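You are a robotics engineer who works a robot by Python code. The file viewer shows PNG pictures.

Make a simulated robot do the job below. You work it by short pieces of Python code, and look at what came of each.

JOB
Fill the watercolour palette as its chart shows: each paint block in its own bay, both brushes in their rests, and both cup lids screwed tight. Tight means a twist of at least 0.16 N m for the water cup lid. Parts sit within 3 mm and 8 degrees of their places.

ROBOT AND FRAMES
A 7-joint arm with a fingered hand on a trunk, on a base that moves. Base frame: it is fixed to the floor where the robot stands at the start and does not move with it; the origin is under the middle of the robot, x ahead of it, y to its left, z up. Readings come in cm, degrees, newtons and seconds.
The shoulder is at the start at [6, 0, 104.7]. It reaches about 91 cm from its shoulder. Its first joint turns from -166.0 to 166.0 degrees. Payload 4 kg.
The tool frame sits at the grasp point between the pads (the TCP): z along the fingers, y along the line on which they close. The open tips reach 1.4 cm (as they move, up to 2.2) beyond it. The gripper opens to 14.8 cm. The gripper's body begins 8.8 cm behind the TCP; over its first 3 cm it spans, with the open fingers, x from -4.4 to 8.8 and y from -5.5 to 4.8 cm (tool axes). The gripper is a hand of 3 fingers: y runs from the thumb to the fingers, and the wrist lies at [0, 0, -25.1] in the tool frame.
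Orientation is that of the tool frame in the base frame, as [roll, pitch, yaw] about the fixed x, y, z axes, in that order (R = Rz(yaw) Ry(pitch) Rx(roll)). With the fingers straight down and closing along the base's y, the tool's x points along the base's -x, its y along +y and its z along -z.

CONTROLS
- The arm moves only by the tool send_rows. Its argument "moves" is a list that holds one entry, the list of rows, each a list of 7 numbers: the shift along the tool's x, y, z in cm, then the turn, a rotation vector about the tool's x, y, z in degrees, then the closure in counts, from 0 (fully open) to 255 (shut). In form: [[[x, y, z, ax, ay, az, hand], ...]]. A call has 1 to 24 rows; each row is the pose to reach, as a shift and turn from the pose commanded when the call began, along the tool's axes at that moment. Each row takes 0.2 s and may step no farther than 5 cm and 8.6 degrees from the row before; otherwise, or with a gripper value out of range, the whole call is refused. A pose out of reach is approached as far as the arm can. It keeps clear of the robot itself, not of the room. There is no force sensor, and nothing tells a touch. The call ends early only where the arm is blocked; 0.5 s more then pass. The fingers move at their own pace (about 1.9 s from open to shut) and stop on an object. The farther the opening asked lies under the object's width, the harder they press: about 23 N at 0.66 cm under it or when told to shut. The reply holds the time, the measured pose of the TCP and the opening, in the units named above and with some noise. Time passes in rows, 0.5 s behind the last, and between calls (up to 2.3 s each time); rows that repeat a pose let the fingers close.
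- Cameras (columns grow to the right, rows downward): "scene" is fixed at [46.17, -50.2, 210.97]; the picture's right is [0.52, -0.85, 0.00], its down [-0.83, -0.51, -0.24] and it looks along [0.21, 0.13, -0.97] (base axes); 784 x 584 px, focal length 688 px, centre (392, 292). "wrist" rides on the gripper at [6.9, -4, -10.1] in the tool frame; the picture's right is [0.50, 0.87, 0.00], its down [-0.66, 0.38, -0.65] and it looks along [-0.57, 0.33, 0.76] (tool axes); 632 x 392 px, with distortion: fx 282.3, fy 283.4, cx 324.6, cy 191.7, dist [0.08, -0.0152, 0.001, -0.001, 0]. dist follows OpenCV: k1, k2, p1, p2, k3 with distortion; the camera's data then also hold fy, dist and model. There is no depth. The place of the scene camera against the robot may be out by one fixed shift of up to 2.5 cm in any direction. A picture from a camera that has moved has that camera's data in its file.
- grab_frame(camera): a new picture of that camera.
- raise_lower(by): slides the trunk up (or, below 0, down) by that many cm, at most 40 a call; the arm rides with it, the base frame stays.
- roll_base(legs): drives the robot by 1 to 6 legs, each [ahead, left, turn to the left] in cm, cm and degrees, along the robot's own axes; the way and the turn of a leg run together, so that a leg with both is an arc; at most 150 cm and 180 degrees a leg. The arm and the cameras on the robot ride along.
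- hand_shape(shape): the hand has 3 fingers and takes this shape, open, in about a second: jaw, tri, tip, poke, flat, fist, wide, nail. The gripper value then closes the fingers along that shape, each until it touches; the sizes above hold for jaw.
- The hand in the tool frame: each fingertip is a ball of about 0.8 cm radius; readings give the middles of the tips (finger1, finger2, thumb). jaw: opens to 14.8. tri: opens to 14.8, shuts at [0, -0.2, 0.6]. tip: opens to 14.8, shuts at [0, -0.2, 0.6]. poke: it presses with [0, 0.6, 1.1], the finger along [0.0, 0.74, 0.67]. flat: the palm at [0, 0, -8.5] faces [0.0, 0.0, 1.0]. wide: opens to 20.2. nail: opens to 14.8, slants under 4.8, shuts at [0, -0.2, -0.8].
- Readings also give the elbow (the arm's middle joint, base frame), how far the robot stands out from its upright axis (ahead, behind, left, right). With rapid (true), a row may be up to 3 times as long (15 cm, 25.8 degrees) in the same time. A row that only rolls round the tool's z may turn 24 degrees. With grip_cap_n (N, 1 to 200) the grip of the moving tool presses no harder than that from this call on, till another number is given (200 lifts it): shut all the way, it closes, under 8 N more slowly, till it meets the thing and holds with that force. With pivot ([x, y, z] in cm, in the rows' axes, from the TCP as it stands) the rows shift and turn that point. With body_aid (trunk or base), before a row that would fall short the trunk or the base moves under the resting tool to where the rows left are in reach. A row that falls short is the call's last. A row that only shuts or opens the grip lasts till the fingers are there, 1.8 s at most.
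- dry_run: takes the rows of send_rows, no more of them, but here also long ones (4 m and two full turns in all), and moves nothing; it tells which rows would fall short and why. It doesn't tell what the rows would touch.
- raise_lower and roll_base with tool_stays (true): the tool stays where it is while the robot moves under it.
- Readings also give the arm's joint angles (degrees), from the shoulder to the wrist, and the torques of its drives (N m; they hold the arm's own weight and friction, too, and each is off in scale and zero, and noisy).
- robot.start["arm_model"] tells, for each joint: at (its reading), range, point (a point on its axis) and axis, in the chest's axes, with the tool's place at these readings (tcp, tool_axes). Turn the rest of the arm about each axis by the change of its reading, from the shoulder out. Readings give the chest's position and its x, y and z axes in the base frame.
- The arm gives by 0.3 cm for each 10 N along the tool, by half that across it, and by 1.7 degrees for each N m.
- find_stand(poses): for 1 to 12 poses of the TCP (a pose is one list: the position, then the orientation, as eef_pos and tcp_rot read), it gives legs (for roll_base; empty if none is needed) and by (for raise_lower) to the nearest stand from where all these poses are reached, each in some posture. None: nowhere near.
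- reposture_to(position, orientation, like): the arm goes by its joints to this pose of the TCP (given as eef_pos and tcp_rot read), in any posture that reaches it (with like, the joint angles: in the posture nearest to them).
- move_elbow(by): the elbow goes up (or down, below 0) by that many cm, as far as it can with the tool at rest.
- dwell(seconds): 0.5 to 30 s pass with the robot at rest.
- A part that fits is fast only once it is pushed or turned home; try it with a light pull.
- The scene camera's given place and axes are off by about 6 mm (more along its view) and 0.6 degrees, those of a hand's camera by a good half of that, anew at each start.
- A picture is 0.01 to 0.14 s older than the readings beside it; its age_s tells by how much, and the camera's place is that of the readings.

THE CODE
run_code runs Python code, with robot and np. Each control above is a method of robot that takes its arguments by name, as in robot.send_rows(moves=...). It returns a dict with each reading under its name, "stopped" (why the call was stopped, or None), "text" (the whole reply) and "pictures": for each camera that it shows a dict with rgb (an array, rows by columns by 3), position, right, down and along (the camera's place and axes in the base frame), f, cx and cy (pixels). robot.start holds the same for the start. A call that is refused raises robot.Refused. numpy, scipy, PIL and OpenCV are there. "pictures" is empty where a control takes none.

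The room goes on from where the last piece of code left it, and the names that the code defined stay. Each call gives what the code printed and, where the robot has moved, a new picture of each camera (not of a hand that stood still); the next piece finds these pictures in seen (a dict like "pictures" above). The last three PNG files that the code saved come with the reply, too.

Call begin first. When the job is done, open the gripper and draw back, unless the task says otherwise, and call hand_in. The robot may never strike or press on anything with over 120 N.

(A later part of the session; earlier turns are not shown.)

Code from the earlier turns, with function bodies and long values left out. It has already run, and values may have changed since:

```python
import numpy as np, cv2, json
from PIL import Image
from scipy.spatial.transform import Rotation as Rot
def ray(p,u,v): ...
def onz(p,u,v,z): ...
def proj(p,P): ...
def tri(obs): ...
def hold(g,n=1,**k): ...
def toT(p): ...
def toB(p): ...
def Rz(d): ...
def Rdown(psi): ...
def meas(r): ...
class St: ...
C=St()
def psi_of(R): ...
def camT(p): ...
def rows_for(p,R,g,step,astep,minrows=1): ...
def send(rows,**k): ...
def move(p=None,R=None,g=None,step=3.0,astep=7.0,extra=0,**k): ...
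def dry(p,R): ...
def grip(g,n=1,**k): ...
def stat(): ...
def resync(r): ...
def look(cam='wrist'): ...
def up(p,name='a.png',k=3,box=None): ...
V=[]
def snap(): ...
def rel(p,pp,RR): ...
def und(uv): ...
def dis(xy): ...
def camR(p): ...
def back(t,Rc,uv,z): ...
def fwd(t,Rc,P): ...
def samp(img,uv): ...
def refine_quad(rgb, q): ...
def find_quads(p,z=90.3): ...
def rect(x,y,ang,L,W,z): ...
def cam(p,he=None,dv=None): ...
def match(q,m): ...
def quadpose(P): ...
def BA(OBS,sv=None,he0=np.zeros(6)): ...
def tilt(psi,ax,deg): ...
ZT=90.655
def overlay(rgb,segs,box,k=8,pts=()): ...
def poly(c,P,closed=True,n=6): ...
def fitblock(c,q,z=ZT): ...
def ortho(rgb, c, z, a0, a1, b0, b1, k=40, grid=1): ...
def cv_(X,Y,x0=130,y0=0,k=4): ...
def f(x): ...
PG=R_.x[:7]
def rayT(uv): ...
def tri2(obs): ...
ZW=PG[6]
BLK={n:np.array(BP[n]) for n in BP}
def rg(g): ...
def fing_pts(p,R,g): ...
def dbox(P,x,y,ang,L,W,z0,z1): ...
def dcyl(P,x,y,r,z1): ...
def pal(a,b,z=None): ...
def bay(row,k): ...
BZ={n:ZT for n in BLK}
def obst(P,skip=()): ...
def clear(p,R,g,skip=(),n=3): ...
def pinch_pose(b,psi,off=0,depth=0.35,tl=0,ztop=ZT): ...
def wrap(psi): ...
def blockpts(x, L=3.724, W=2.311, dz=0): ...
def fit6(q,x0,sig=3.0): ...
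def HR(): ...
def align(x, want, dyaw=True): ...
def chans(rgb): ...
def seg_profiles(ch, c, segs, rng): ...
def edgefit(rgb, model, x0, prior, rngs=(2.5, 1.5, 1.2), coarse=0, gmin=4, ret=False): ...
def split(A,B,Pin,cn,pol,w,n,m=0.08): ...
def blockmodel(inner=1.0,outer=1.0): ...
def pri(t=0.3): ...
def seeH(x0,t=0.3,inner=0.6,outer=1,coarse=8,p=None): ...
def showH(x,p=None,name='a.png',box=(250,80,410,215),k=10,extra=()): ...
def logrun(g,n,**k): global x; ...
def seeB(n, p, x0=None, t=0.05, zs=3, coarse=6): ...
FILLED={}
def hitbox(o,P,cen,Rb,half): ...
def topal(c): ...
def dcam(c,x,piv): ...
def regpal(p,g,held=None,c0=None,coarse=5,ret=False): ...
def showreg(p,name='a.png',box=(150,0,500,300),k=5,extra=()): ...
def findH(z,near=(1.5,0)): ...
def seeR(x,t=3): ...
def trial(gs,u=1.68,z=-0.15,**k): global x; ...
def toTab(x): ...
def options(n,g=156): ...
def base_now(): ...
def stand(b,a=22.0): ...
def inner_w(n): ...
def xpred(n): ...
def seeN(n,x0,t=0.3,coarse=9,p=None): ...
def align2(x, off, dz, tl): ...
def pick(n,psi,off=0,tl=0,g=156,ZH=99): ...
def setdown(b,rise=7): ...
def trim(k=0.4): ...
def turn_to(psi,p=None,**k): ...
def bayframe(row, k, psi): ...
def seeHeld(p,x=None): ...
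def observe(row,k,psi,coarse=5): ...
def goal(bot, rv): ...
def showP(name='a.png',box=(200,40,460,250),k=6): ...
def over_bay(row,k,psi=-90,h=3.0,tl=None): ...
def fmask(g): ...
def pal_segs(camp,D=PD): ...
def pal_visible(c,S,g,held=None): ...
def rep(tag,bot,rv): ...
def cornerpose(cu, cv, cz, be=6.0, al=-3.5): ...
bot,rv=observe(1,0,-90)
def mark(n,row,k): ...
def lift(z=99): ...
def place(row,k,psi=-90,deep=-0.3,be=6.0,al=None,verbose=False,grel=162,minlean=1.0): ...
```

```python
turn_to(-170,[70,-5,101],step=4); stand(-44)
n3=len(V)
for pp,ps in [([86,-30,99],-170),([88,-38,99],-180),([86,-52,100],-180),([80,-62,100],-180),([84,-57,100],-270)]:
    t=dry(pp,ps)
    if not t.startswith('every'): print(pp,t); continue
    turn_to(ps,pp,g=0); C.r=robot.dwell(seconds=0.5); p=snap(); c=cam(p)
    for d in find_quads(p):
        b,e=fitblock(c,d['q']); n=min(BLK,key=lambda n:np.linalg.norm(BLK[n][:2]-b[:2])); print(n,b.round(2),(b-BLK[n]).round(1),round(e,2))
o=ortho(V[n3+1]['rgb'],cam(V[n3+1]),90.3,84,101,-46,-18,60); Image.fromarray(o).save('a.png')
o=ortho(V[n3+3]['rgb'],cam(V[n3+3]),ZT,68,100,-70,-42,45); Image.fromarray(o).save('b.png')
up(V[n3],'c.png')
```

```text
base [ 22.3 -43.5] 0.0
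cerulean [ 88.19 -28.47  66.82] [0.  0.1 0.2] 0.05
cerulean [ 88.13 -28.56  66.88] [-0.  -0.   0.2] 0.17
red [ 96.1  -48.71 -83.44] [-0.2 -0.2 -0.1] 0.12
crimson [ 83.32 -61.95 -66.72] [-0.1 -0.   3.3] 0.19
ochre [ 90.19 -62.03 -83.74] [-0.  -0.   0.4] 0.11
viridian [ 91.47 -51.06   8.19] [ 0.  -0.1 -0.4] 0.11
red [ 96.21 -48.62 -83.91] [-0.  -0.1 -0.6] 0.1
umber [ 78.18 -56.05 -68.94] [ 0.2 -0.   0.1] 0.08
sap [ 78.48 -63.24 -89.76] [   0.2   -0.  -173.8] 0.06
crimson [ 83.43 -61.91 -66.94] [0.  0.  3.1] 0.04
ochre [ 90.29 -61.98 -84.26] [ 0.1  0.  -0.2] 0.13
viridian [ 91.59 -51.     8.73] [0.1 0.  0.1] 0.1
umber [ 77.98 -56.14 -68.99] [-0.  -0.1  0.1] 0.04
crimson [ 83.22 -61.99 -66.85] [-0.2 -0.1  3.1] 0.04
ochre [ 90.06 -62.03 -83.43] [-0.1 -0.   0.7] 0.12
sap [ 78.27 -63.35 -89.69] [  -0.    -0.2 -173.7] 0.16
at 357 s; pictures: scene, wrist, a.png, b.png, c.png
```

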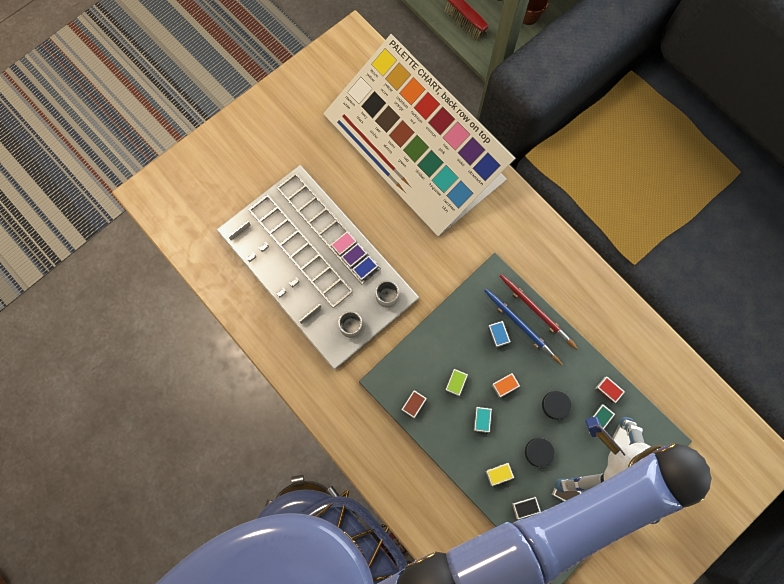

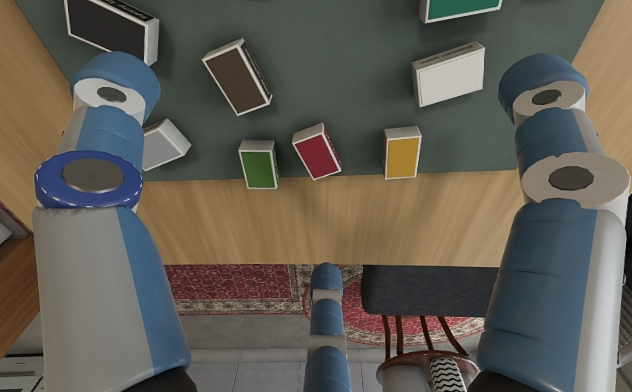

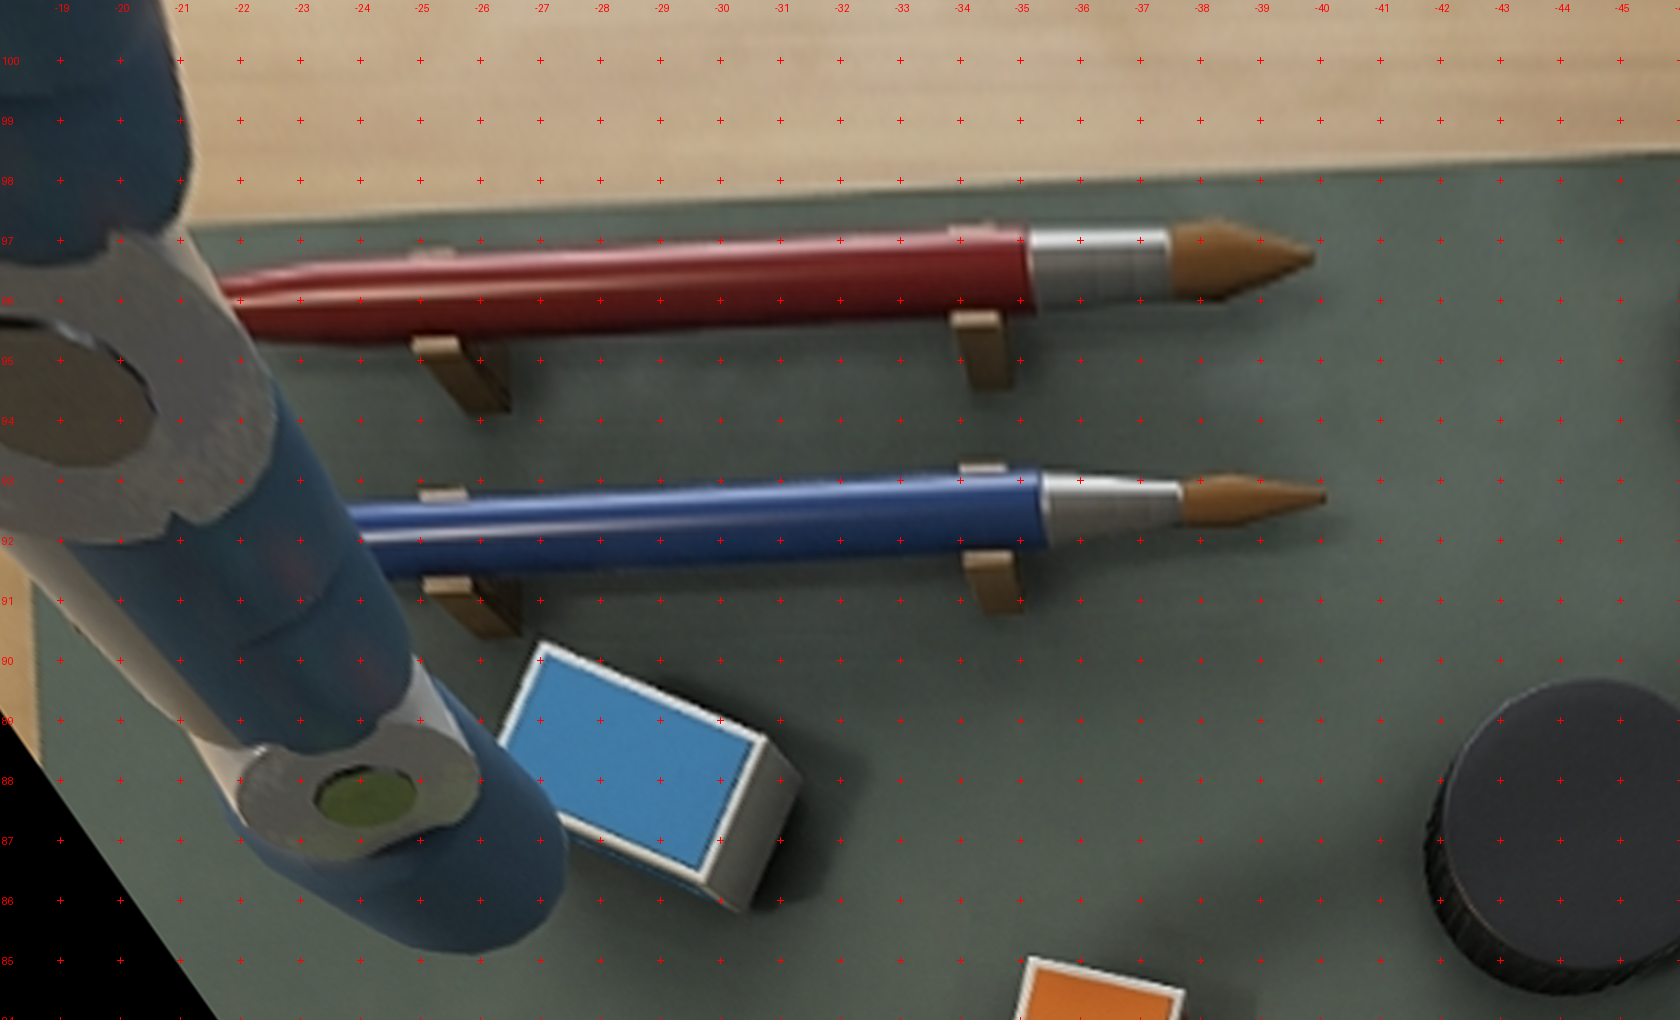

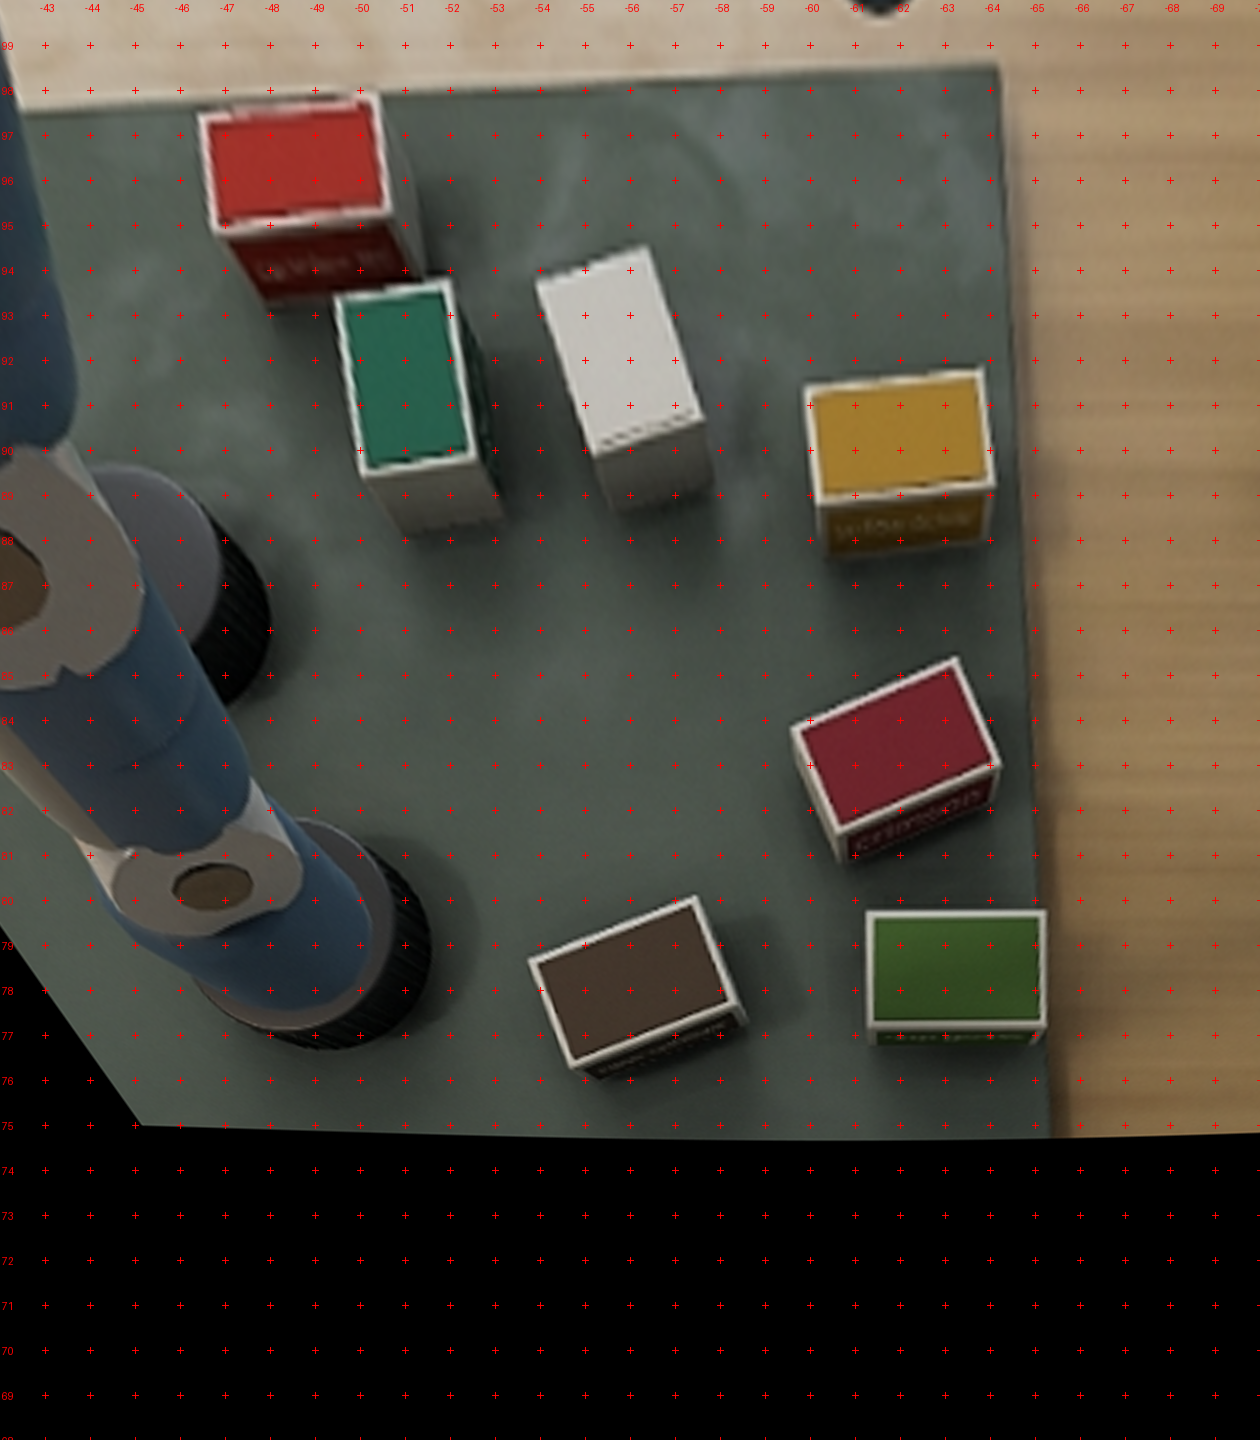

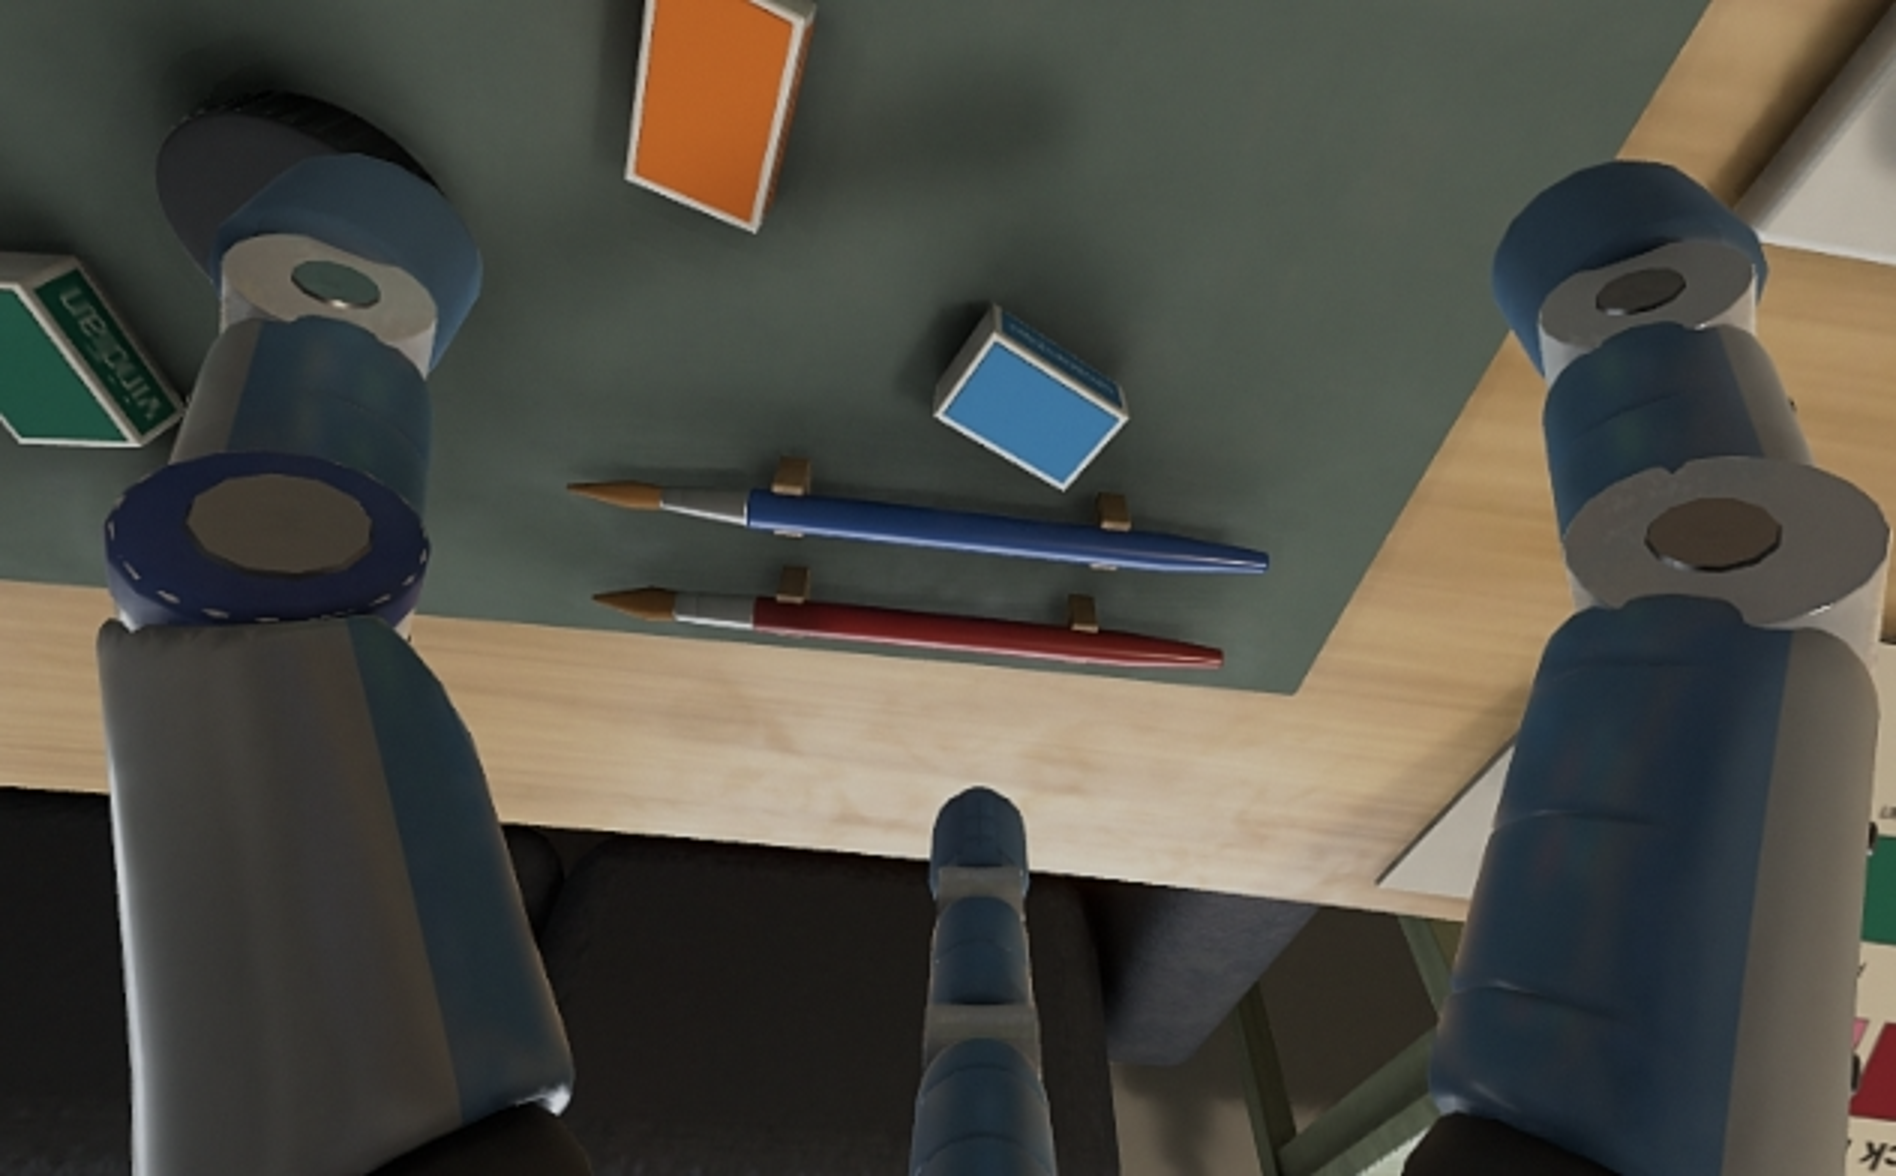

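```python
BLK['crimson']=np.array([83.32,-61.95,-66.85]); BLK['sap']=np.array([78.38,-63.3,-89.7]); BLK['white']=np.array([92.25,-55.8,17.5]); BLK['viridian']=np.array([91.53,-51.03,8.5]); BLK['red']=np.array([96.15,-48.65,-83.6])
c=cam(V[n3+4]); print('grey',back(*c,[(166,119),(190,144),(149,170)],ZT).round(2))
cA=cam(V[n3]); cB=cam(V[n3+1])
def o2px(c,X,Y,z,a1,b1,k): return fwd(*c,[a1-Y/k,b1-X/k,z])[0]
print('blue tip',tri2([(cA,cv_(568,488,0,0,3)),(cB,o2px(cB,1326,497,90.3,101,-18,60))]))
print('red tip',tri2([(cA,cv_(594,599,0,0,3)),(cB,o2px(cB,1314,257,90.3,101,-18,60))]))
print('blue end',back(*cA,[cv_(1268,562,0,0,3)],90.3).round(2),'red end',back(*cA,[cv_(1223,658,0,0,3)],90.3).round(2))
LID={'lidA':np.array([87.25,-44.55]),'lidB':np.array([79.5,-48.4])}
BR=[(92.3,-30.3,92.6,19.6,1.15),(96.2,-30.2,92.6,19.6,1.15)]
_ob0=obst
def obst(P,skip=()):
    D=_ob0(P,skip)
    for i,(a,b) in enumerate([(92.05,-25.4),(92.48,-34.4),(96.0,-25.25),(96.42,-34.25)]): D['wood%d'%i]=dbox(P,a,b,2.6,1.7,0.8,89,90.45)
    return D
for n in['cerulean','turq','crimson','sap','red','ochre','orange','umber','white']: print(n,options(n)[:3])
print()
for k in range(8):
    b=bay(0,k); b=np.array([b[0],b[1],PG[2]])
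    for psi in(-90,90):
        print(k,psi,[(off,[c for c in clear(*pinch_pose(b,psi,off,0.33,1,ZW+1.55-0.2),167,(),5) if c[1] not in('mat','row0','row1')][0]) for off in(-0.5,0,0.4,0.7)])
```

```text
grey [[ 72.38 -58.86  90.66]
 [ 73.42 -60.91  90.66]
 [ 69.35 -63.47  90.66]]
blue tip (array([ 93.25, -40.15,  89.64]), array([0.06, 0.06]))
red tip (array([ 97.46, -39.95,  89.56]), array([0.05, 0.05]))
blue end [[ 91.76 -20.77  90.3 ]] red end [[ 95.72 -20.56  90.3 ]]
cerulean [(0.25, -383, 0, -0.3, (0.31, 'brush0')), (0.23, -383, 0, -0.6, (0.52, 'brush0')), (0.12, -383, 0, 0, (0.12, 'brush0'))]
turq [(0.35, -228, 0, 0, (2.04, 'orange')), (0.35, -408, 0, 0, (0.74, 'orange')), (0.29, -228, 0, 0.3, (2.12, 'lime'))]
crimson [(0.17, -157, 14, 0, (0.31, 'ochre')), (0.15, -157, 14, 0.3, (0.42, 'umber')), (0.13, -157, 8, 0.6, (0.33, 'ochre'))]
sap [(0.35, -360, 0, 0, (0.35, 'grey')), (0.29, -360, 0, 0.3, (0.45, 'grey')), (0.27, -360, 8, 0, (0.6, 'umber'))]
red [(0.35, -174, 0, 0, (1.44, 'white')), (0.29, -174, 0, 0.3, (1.19, 'white')), (0.29, -174, 0, -0.3, (1.7, 'white'))]
ochre [(0.35, -174, 0, 0, (0.78, 'white')), (0.29, -174, 0, 0.3, (1.05, 'white')), (0.29, -174, 0, -0.3, (0.52, 'white'))]
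orange [(0.35, -102, 0, 0, (0.64, 'turq')), (0.35, -282, 0, 0, (1.89, 'turq')), (0.29, -102, 0, 0.3, (0.48, 'turq'))]
umber [(0.35, -159, 0, 0, (0.43, 'sap')), (0.35, -339, 0, 0, (0.59, 'lidB')), (0.29, -159, 0, 0.3, (0.36, 'sap'))]
white [(0.35, -252, 0, 0, (1.63, 'ochre')), (0.29, -252, 0, 0.3, (1.57, 'ochre')), (0.29, -252, 0, -0.3, (1.69, 'ochre'))]

0 -90 [(-0.5, (-0.48, 'stop0')), (0, (-0.36, 'stop0')), (0.4, (-0.04, 'stop0')), (0.7, (0.22, 'stop0'))]
0 90 [(-0.5, (-1.23, 'cup0')), (0, (-1.27, 'cup0')), (0.4, (-1.34, 'cup0')), (0.7, (-1.36, 'cup0'))]
1 -90 [(-0.5, (0.52, 'violet')), (0, (0.52, 'violet')), (0.4, (0.51, 'violet')), (0.7, (0.52, 'violet'))]
1 90 [(-0.5, (-0.64, 'cup0')), (0, (-0.32, 'cup0')), (0.4, (-0.02, 'cup0')), (0.7, (0.22, 'cup0'))]
2 -90 [(-0.5, (0.07, 'crad66.67,3.2')), (0, (0.1, 'crad66.67,3.2')), (0.4, (0.25, 'crad66.67,3.2')), (0.7, (0.44, 'crad66.67,3.2'))]
2 90 [(-0.5, (0.1, 'crad66.67,3.2')), (0, (0.07, 'crad66.67,3.2')), (0.4, (0.07, 'crad66.67,3.2')), (0.7, (0.08, 'crad66.67,3.2'))]
3 -90 [(-0.5, (1.18, 'pink')), (0, (0.88, 'pink')), (0.4, (0.68, 'pink')), (0.7, (0.58, 'pink'))]
3 90 [(-0.5, (1.29, 'crad66.67,3.2')), (0, (1.74, 'crad66.67,3.2')), (0.4, (2.12, 'crad66.67,3.2')), (0.7, (2.4, 'crad66.67,3.2'))]
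4 -90 [(-0.5, (1.67, 'crad66.67,12.1')), (0, (2.13, 'crad66.67,12.1')), (0.4, (2.51, 'crad66.67,12.1')), (0.7, (2.75, 'pink'))]
4 90 [(-0.5, (2.0, 'crad66.67,12.1')), (0, (1.6, 'crad66.67,12.1')), (0.4, (1.27, 'crad66.67,12.1')), (0.7, (1.03, 'crad66.67,12.1'))]
5 -90 [(-0.5, (0.09, 'crad66.67,12.1')), (0, (0.09, 'crad66.67,12.1')), (0.4, (0.13, 'crad66.67,12.1')), (0.7, (0.23, 'crad66.67,12.1'))]
5 90 [(-0.5, (0.09, 'crad66.67,12.1')), (0, (0.09, 'crad66.67,12.1')), (0.4, (0.13, 'crad66.67,12.1')), (0.7, (0.23, 'crad66.67,12.1'))]
6 -90 [(-0.5, (1.15, 'stop1')), (0, (1.6, 'crad66.67,12.1')), (0.4, (1.27, 'crad66.67,12.1')), (0.7, (1.03, 'crad66.67,12.1'))]
6 90 [(-0.5, (1.13, 'stop1')), (0, (0.72, 'stop1')), (0.4, (0.39, 'stop1')), (0.7, (0.15, 'stop1'))]
7 -90 [(-0.5, (-0.08, 'stop1')), (0, (-0.39, 'stop1')), (0.4, (-0.43, 'stop1')), (0.7, (-0.37, 'stop1'))]
7 90 [(-0.5, (-0.12, 'stop1')), (0, (0.3, 'stop1')), (0.4, (0.65, 'stop1')), (0.7, (0.91, 'stop1'))]
at 357 s; pictures: none, as the robot has not moved
```

```python
turn_to(-190,[78,-52,100],g=156)
r=robot.raise_lower(by=7,tool_stays=True); print(r['stopped']); C.r=r; trim(0.7)
stand(-54,23.0); stat(); print(C.r['chest position'],C.r['stands out'])
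for n,psi in(('ochre',-174),('red',-174),('white',-252),('viridian',-81)):
    for tl in(0,5,9):
        p_,R_=pinch_pose(BLK[n],psi,0,0.43,tl); print(n,tl,dry(p_+[0,0,6],R_).split('\n')[0][:150],'|',dry(p_,R_).split('\n')[0][:100])
```

```text
None
base [ 23.2 -54.3] 0.0
t 363.6 cmd [ 78.82 -62.82 100.03] 169.9 meas [ 78.82 -62.82 100.03] 169.9 zaxis [-0.006 -0.002 -1.   ] open 5.75 q [19.1, 31.2, 10.5, 90.4, -5.6, 59.0, -57.0]
[6.8, -57.77, 112.03] [63.0, 34.0, 34.5, 28.8]
ochre 0 every row is in reach | every row is in reach
ochre 5 every row is in reach | every row is in reach
ochre 9 every row is in reach | every row is in reach
red 0 would fall short: row 1 (row 1: the arm is stretched; short by 4.0 cm and 3.0 degrees; no clear posture reaches the last pose from here; it does with  | would fall short: row 1 (row 1: the arm is stretched; short by 3.2 cm and 2.0 degrees; no clear post
red 5 would fall short: row 1 (row 1: the arm is stretched; short by 1.2 cm and 1.0 degrees; no clear posture reaches the last pose from here; it does with  | every row is in reach
red 9 every row is in reach | every row is in reach
white 0 every row is in reach | every row is in reach
white 5 every row is in reach | every row is in reach
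white 9 every row is in reach | every row is in reach
viridian 0 every row is in reach | every row is in reach
viridian 5 every row is in reach | every row is in reach
viridian 9 every row is in reach | every row is in reach
at 364 s; pictures: scene, wrist
```

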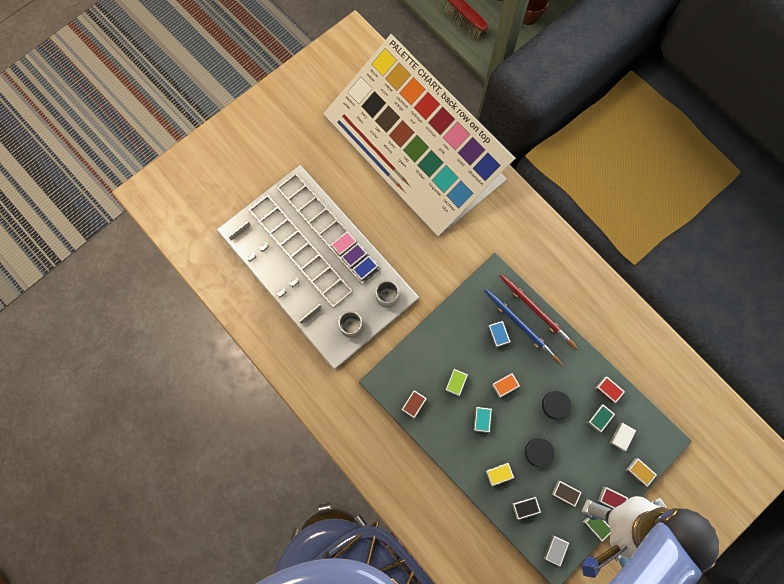

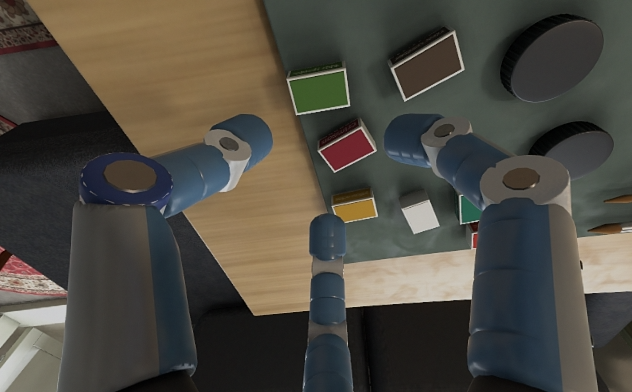

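```python
def stand(b,a=22.5):
    (a0,b0),h=base_now(); d=Rz(-h)@np.array([a-a0,b-b0,0])
    if np.linalg.norm(d)<1.5: return
    r=robot.roll_base(legs=[[float(d[0]),float(d[1]),float(-h) if abs(h)>0.7 else 0.0]])
    if r['stopped']: print('BASE',r['stopped'])
    resync(r); print('base',base_now()[0].round(1),round(base_now()[1],1))
def pick(n,psi,off=0,tl=0,g=156,ZH=99):
    p_,R_=pinch_pose(BLK[n],psi,off,0.43,tl)
    if C.p[2]<ZH-0.3: move([C.p[0],C.p[1],ZH])
    if abs(C.g-g)>5: grip(g)
    turn_to(psi,[min(p_[0],88),p_[1],ZH],step=4); move(p_+[0,0,6],R_,step=2); trim()
    x=seeN(n,xpred(n),coarse=10); p_,R_,b,z=align2(x,off,2.0,tl); print(n,'seen',b.round(2),round(z,2),'moved',(b-BLK[n]).round(1)); BLK[n]=b; BZ[n]=z
    cl=[c for c in clear(p_-[0,0,2.0],R_,C.g,(n,),4) if c[1]!='mat'][0]
    if cl[0]<0.05: raise RuntimeError('no room %s'%(cl,))
    move(p_,R_,step=1.5); x=seeN(n,xpred(n)); p_,R_,b,z=align2(x,off,0,tl); BLK[n]=b; BZ[n]=z
    move(p_,R_,step=0.7); x=seeN(n,xpred(n)); p2,R2,b,z=align2(x,off,0,tl); BLK[n]=b; BZ[n]=z
    if np.abs(p2-C.p).max()>0.1: move(p2,R2,step=0.4); x=seeN(n,xpred(n))
    print(' before grip',x.round(2))
    for gg in(162,169,176,176):
        if gg>=C.g+6 or gg==C.g: grip(gg)
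    move(C.p+[0,0,0.6],step=0.4); x=seeN(n,x+[-0.15,0,0,0,0,-1],3)
    move(C.p+[0,0,1.6],step=0.8); x=seeN(n,x,3); print(' held',x.round(2),C.r['opening'])
    C.x=x; C.n=n; C.tl=tl; C.held=True; BLK.pop(n)
    if x[2]<-0.8: raise RuntimeError('not lifted')
    move(C.p+[0,0,4],step=2)
    return x
def carry(bb,a=22.5,psi=-130):
    b0=base_now()[0][1]; turn_to(psi,[72,b0,100],step=4); stand(bb,a)
pick('ochre',-174)
turn_to(-90,[79,-30,99],step=4); C.x=seeHeld(look()); print(C.x.round(2))
setdown([79.5,-22.8,0]); print(options('ochre')[:2],options('cerulean')[:2],options('crimson')[:2])
```

```text
ochre seen [ 90.29 -61.96 -83.77] 90.52 moved [0.1 0.  0.3]
 before grip [ 1.61 -0.03 -0.13 -0.11 -0.1  -0.13]
 held [ 1.44 -0.01 -0.21 -1.22 -2.2  -1.13] 4.45
[ 1.46 -0.01 -0.23 -0.57 -0.4  -1.38]
ochre down at [ 79.51 -22.88   0.41] 90.49
[(0.35, -90, 0, 0, (3.0, 'cup1')), (0.35, -270, 0, 0, (0.37, 'lime'))] [(0.25, -383, 0, -0.3, (0.31, 'brush0')), (0.23, -383, 0, -0.6, (0.52, 'brush0'))] [(0.35, -157, 0, 0, (0.66, 'umber')), (0.29, -157, 0, 0.3, (0.61, 'umber'))]
at 385 s; pictures: scene, wrist
```

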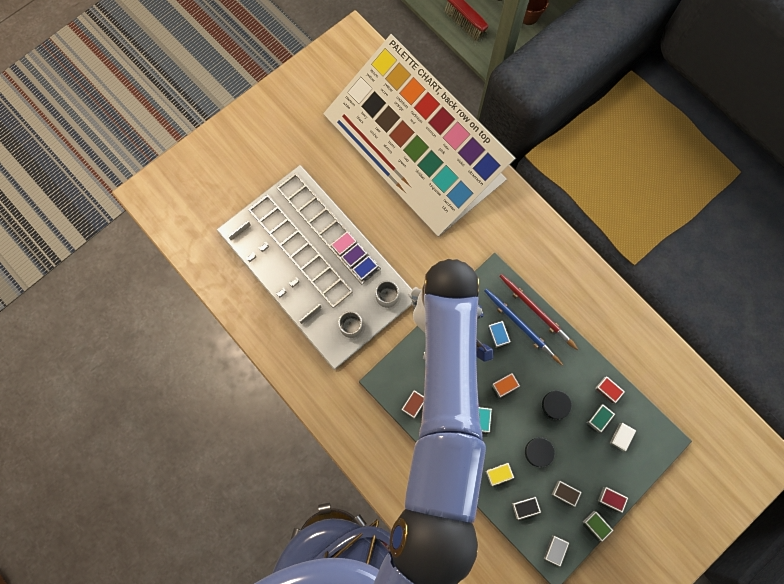

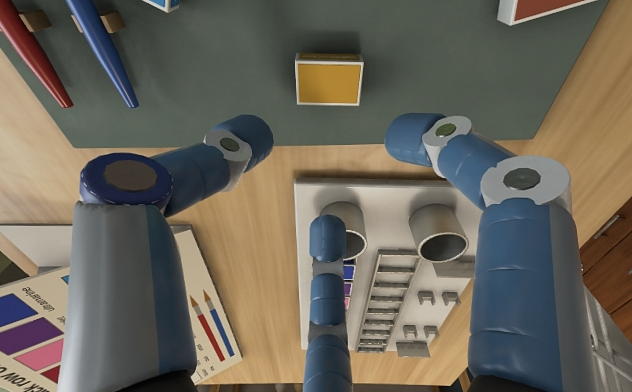

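```python
pick('crimson',-157); carry(-12); place(1,3); stat()
```

```text
crimson seen [ 83.22 -61.99 -66.89] 90.51 moved [-0.1 -0.  -0. ]
 before grip [ 1.66 -0.07 -0.08  0.02  0.01  0.12]
 held [ 1.53 -0.12 -0.17  0.5   3.19 -0.96] 4.46
base [ 22.1 -12.7] 0.9
 dip bot [-0.02 -0.03  0.07] rv [-3.6  5.6 -0.1] inhand [ 1.49 -0.12 -0.22  0.82  0.59 -0.84] reg [ 0.04 -0.09 -0.01 -0.09 -0.02  0.01] 0.31 (103, 104)
 level bot [ 0.01  0.03 -0.29] rv [-1.1 -0.4 -0. ] inhand [ 1.42 -0.11 -0.25  0.26 -3.03 -0.82] reg [ 0.08 -0.1  -0.08  0.04  0.1  -0.05] 0.28 (97, 103)
 released bot [ 0.05  0.06 -0.39] rv [-0.1  0.2  0.1] inhand [ 1.49 -0.14 -0.41  1.2  -2.25 -0.78] reg [ 0.09 -0.12 -0.03 -0.1   0.06  0.08] 0.34 (97, 100)
t 412.3 cmd [78.15  7.23 98.98] -89.4 meas [78.24  7.15 98.96] -89.5 zaxis [-0.004  0.004 -1.   ] open 5.43 q [-0.5, 42.2, 32.9, 79.3, -23.4, 65.5, -113.3]
at 412 s; pictures: scene, wrist, crimson.png
```

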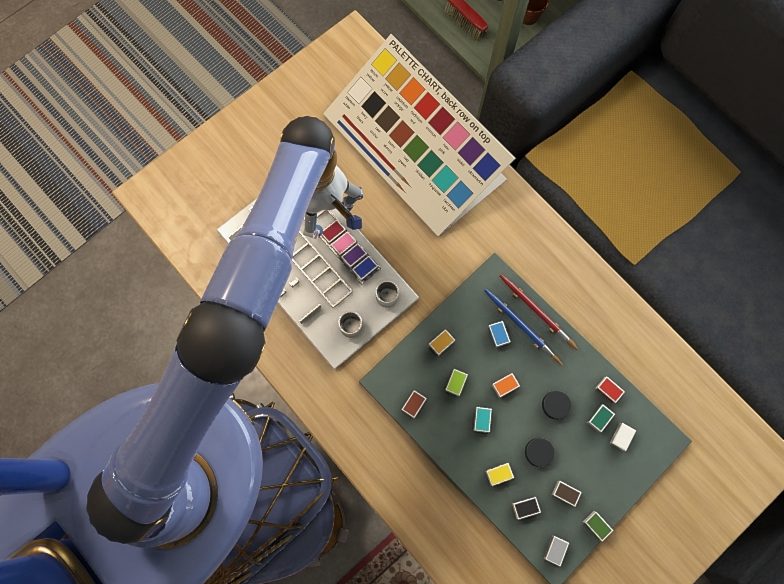

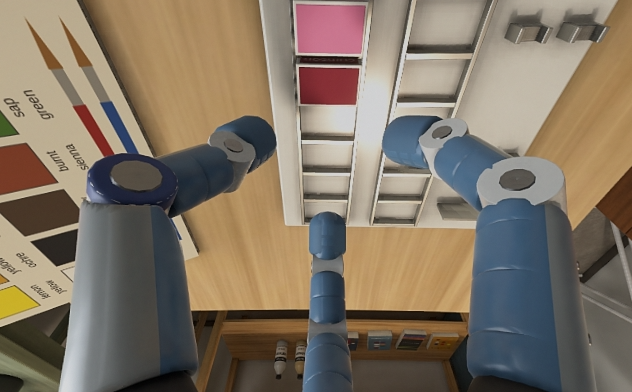

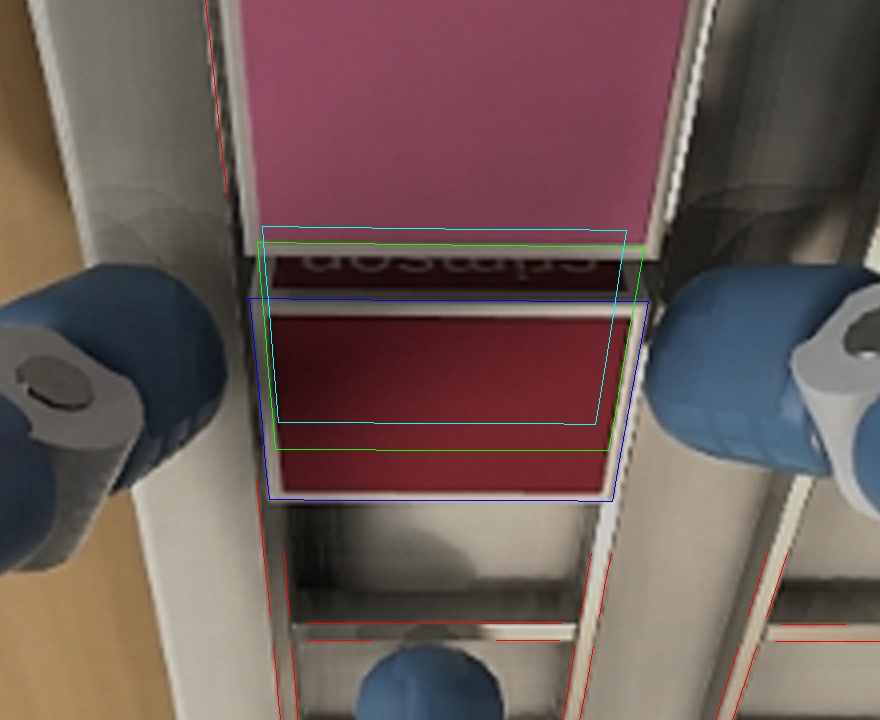

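```python
carry(-48,23.0,-160)
print(dry(*pinch_pose(BLK['red'],-174,0,0.43-6,8)).split('\n')[0])
pick('red',-174,tl=8); carry(-10); place(1,4); stat()
```

```text
base [ 22.7 -47.5] 0.0
every row is in reach
red seen [ 96.13 -48.49 -83.53] 90.67 moved [-0.   0.2  0.1]
 before grip [ 1.63 -0.01 -0.13  0.23 -7.87 -0.33]
 held [ 1.56 -0.02 -0.24 -1.25 -8.53 -0.56] 4.46
base [ 21.7 -10.5] 0.5
 dip bot [-0.05 -0.14  0.11] rv [-3.9  4.3  0.4] inhand [ 1.62  0.01 -0.19 -1.19 -6.62 -0.83] reg [ 0.04 -0.03 -0.05 -0.17  0.17  0.17] 0.3 (73, 76)
 level bot [ 0.01 -0.01 -0.18] rv [ 0.2  2.1 -0.5] inhand [ 1.57 -0.04 -0.26 -0.25 -7.07 -0.96] reg [ 0.07  0.02 -0.1  -0.02  0.03 -0.08] 0.29 (78, 83)
 deep bot [-0.01 -0.05 -0.39] rv [ 0.4  0.8 -0.2] inhand [ 1.57 -0.03 -0.26 -0.08 -6.97 -1.09] reg [ 0.09 -0.07  0.05  0.07  0.02 -0.08] 0.28 (76, 80)
 released bot [ 0.05 -0.04 -0.4 ] rv [-0.   0.5 -0.5] inhand [ 1.58 -0.02 -0.3  -0.57 -7.23 -1.46] reg [ 0.09 -0.07  0.05  0.06  0.02 -0.03] 0.25 (78, 83)
t 445.9 cmd [78.23 10.42 99.14] -89.0 meas [78.33 10.5  99.36] -89.0 zaxis [-0.002 -0.001 -1.   ] open 5.18 q [-1.8, 42.3, 33.0, 78.6, -23.4, 66.0, -113.2]
at 446 s; pictures: scene, wrist, red.png
```

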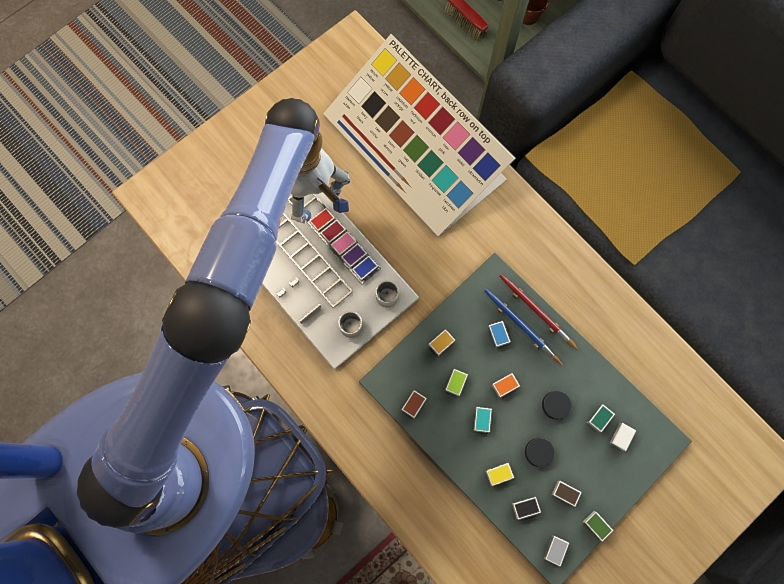

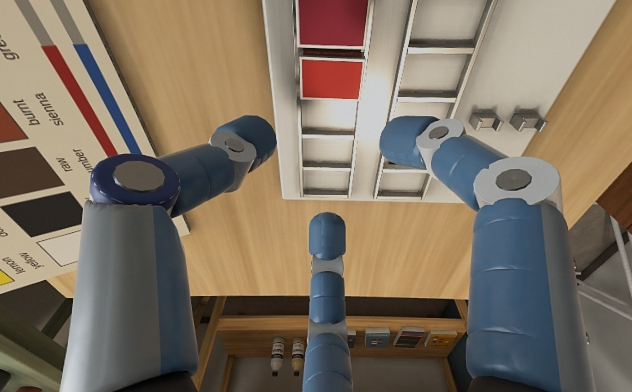

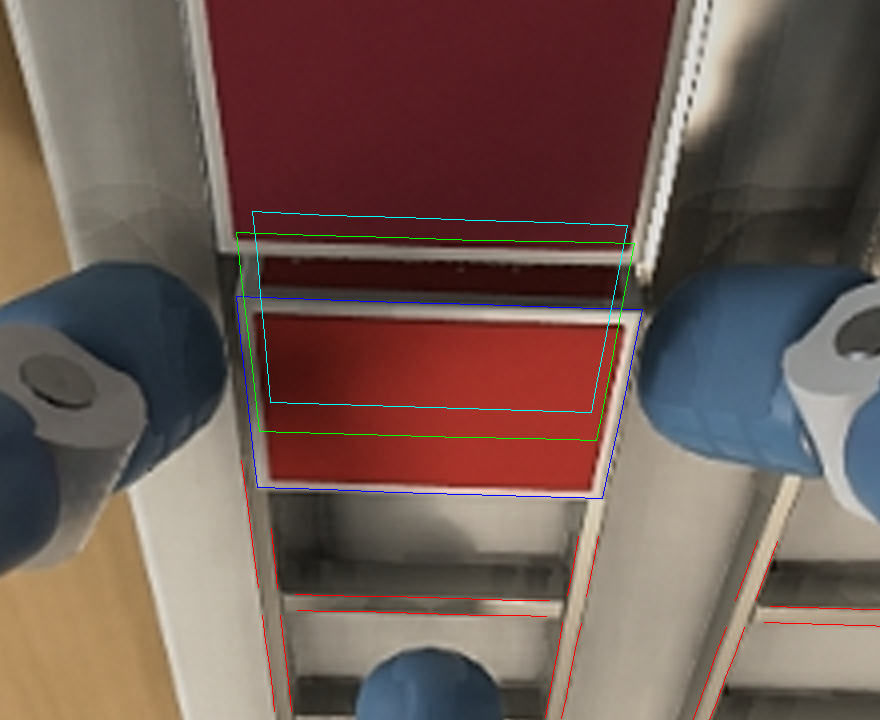

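```python
def reach(n,psi,tl=0,off=0):
    t=dry(*pinch_pose(BLK[n],psi,off,0.43-8,tl)).split('\n')[0]; print(n,t[:160]); return t.startswith('every')
assert reach('orange',-102)
pick('orange',-102); place(1,5)
pick('ochre',-90); place(1,6); stat()
```

```text
orange every row is in reach
orange seen [ 82.79 -35.99 -12.45] 90.6 moved [ 0. -0.  0.]
 before grip [ 1.74 -0.08 -0.09  0.22 -0.1  -0.06]
 held [ 1.56 -0.04 -0.13  0.57 -0.17 -1.37] 4.54
 dip bot [-0.21 -0.07  0.26] rv [-3.7 11.4  0. ] inhand [ 1.69  0.   -0.09 -0.49  7.3  -0.49] reg [ 0.11  0.04 -0.04 -0.31 -0.09  0.12] 0.41 (53, 54)
 level bot [ 0.02 -0.06 -0.15] rv [-0.9 11.3 -0. ] inhand [ 1.69  0.06  0.02 -2.11  9.96 -0.27] reg [-0.   -0.04 -0.03  0.07  0.04 -0.09] 0.37 (51, 58)
Traceback (most recent call last):
  File "code52", line 5, in <module>
    pick('orange',-102); place(1,5)
                         ~~~~~^^^^^
  File "code45", line 17, in place
    if bot[2]>-0.06 or np.abs(bot[:2]).max()>0.13 or abs(rv[0])>2.5 or abs(rv[1])>9: showP(); raise RuntimeError('not in')
                                                                                              ^^^^^^^^^^^^^^^^^^^^^^^^^^^^
RuntimeError: not in
at 466 s; pictures: scene, wrist, a.png
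```

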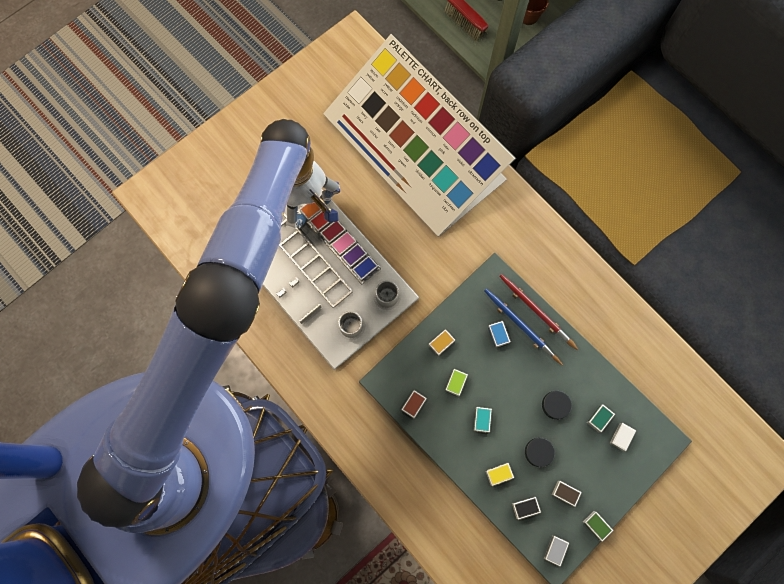

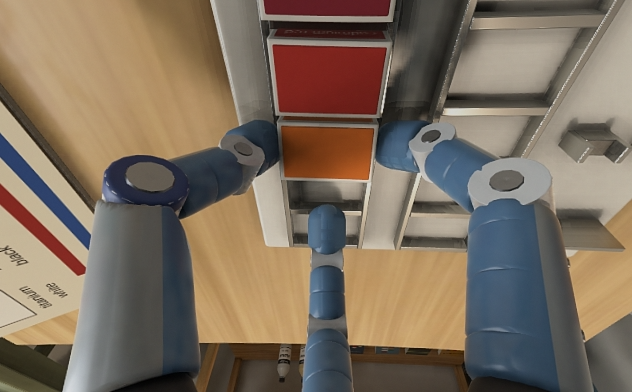

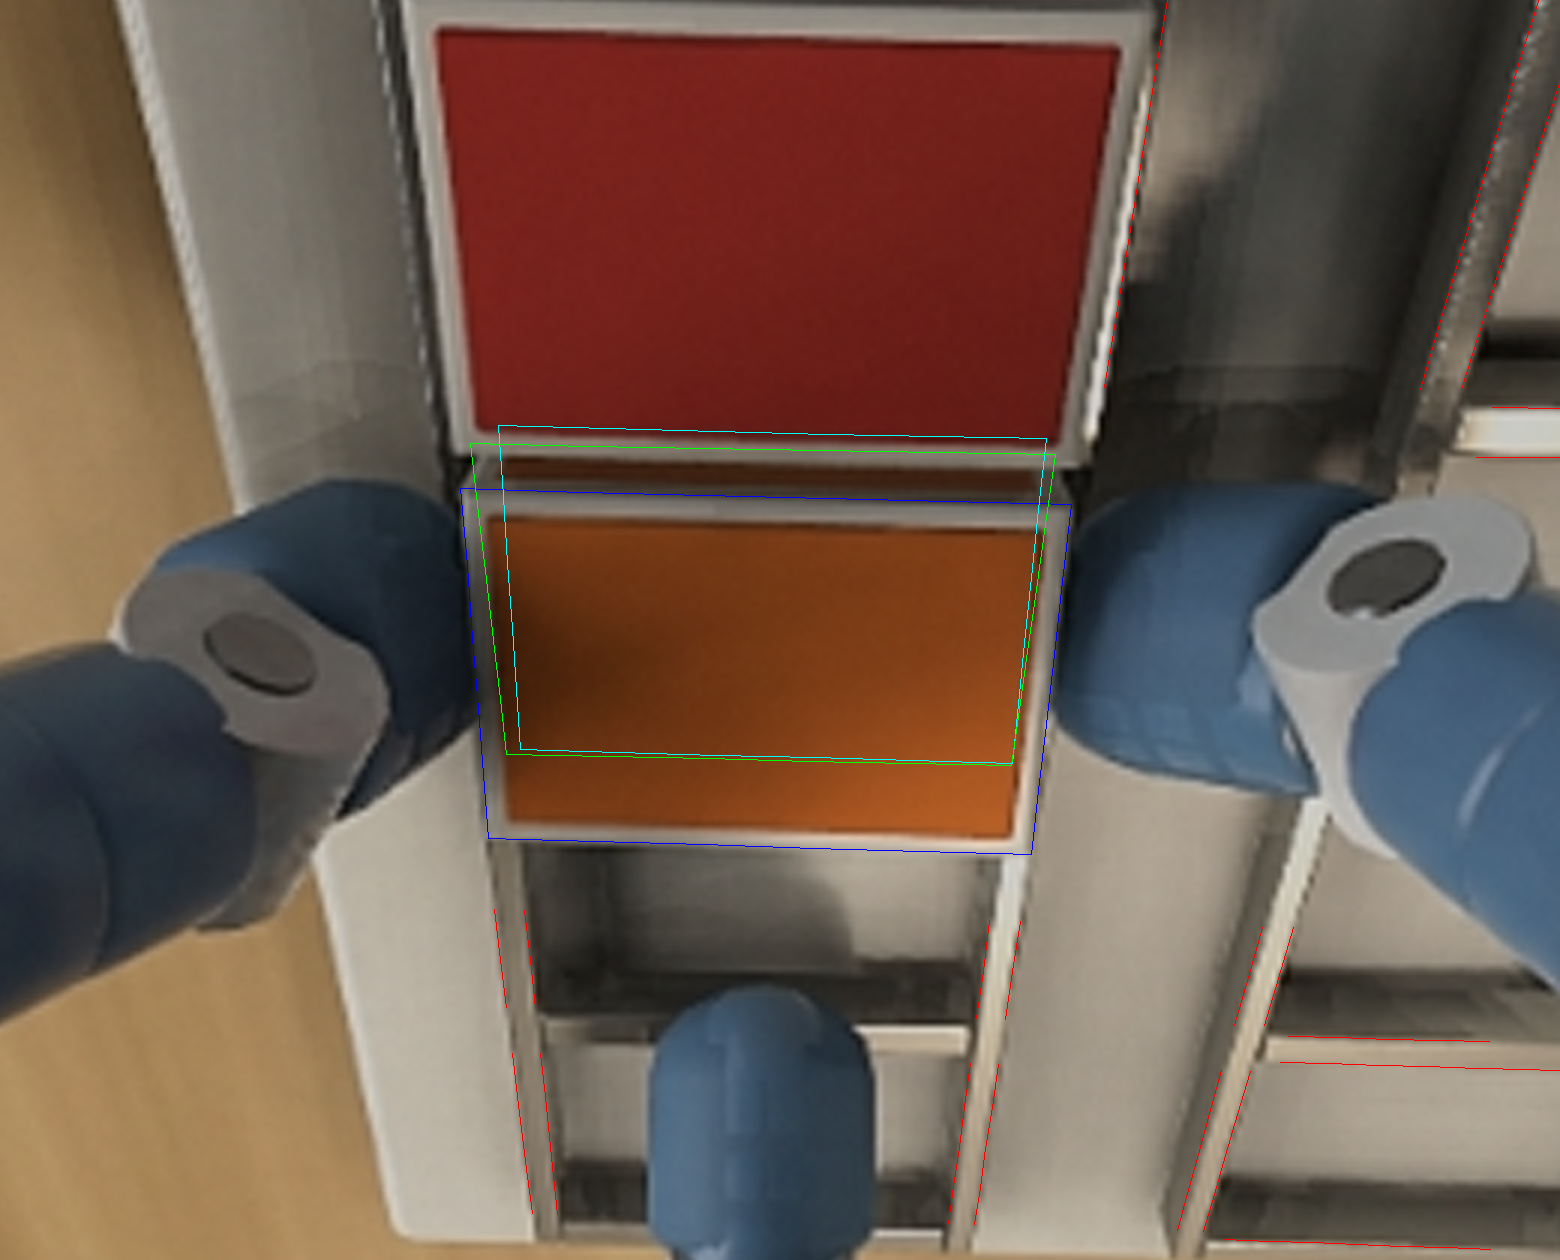

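```python
def release(row,k,psi=-90,grel=162):
    n=C.n; grip(168)
    if grel<168: grip(grel)
    ob_=C.ob; C.x=np.r_[ob_['Rh'].T@(np.array([0,0,1.13])-ob_['th']),Rot.from_matrix(ob_['Rh'].T).as_rotvec(degrees=True)]
    bot,rv=observe(row,k,psi); rep(' released',bot,rv); showP(n+'.png',(220,50,440,230),4)
    if bot[2]>-0.3 or np.abs(rv).max()>3: raise RuntimeError('not seated')
    mark(n,row,k); lift()
release(1,5)
```

```text
released bot [ 0.07 -0.06 -0.4 ] rv [ 0.1  0.5 -0.2] inhand [ 1.25  0.06 -0.26 -1.08 -0.8  -0.15] reg [ 0.07 -0.09  0.07  0.07 -0.07 -0.15] 0.26 (54, 57)
at 470 s; pictures: scene, wrist, orange.png
```

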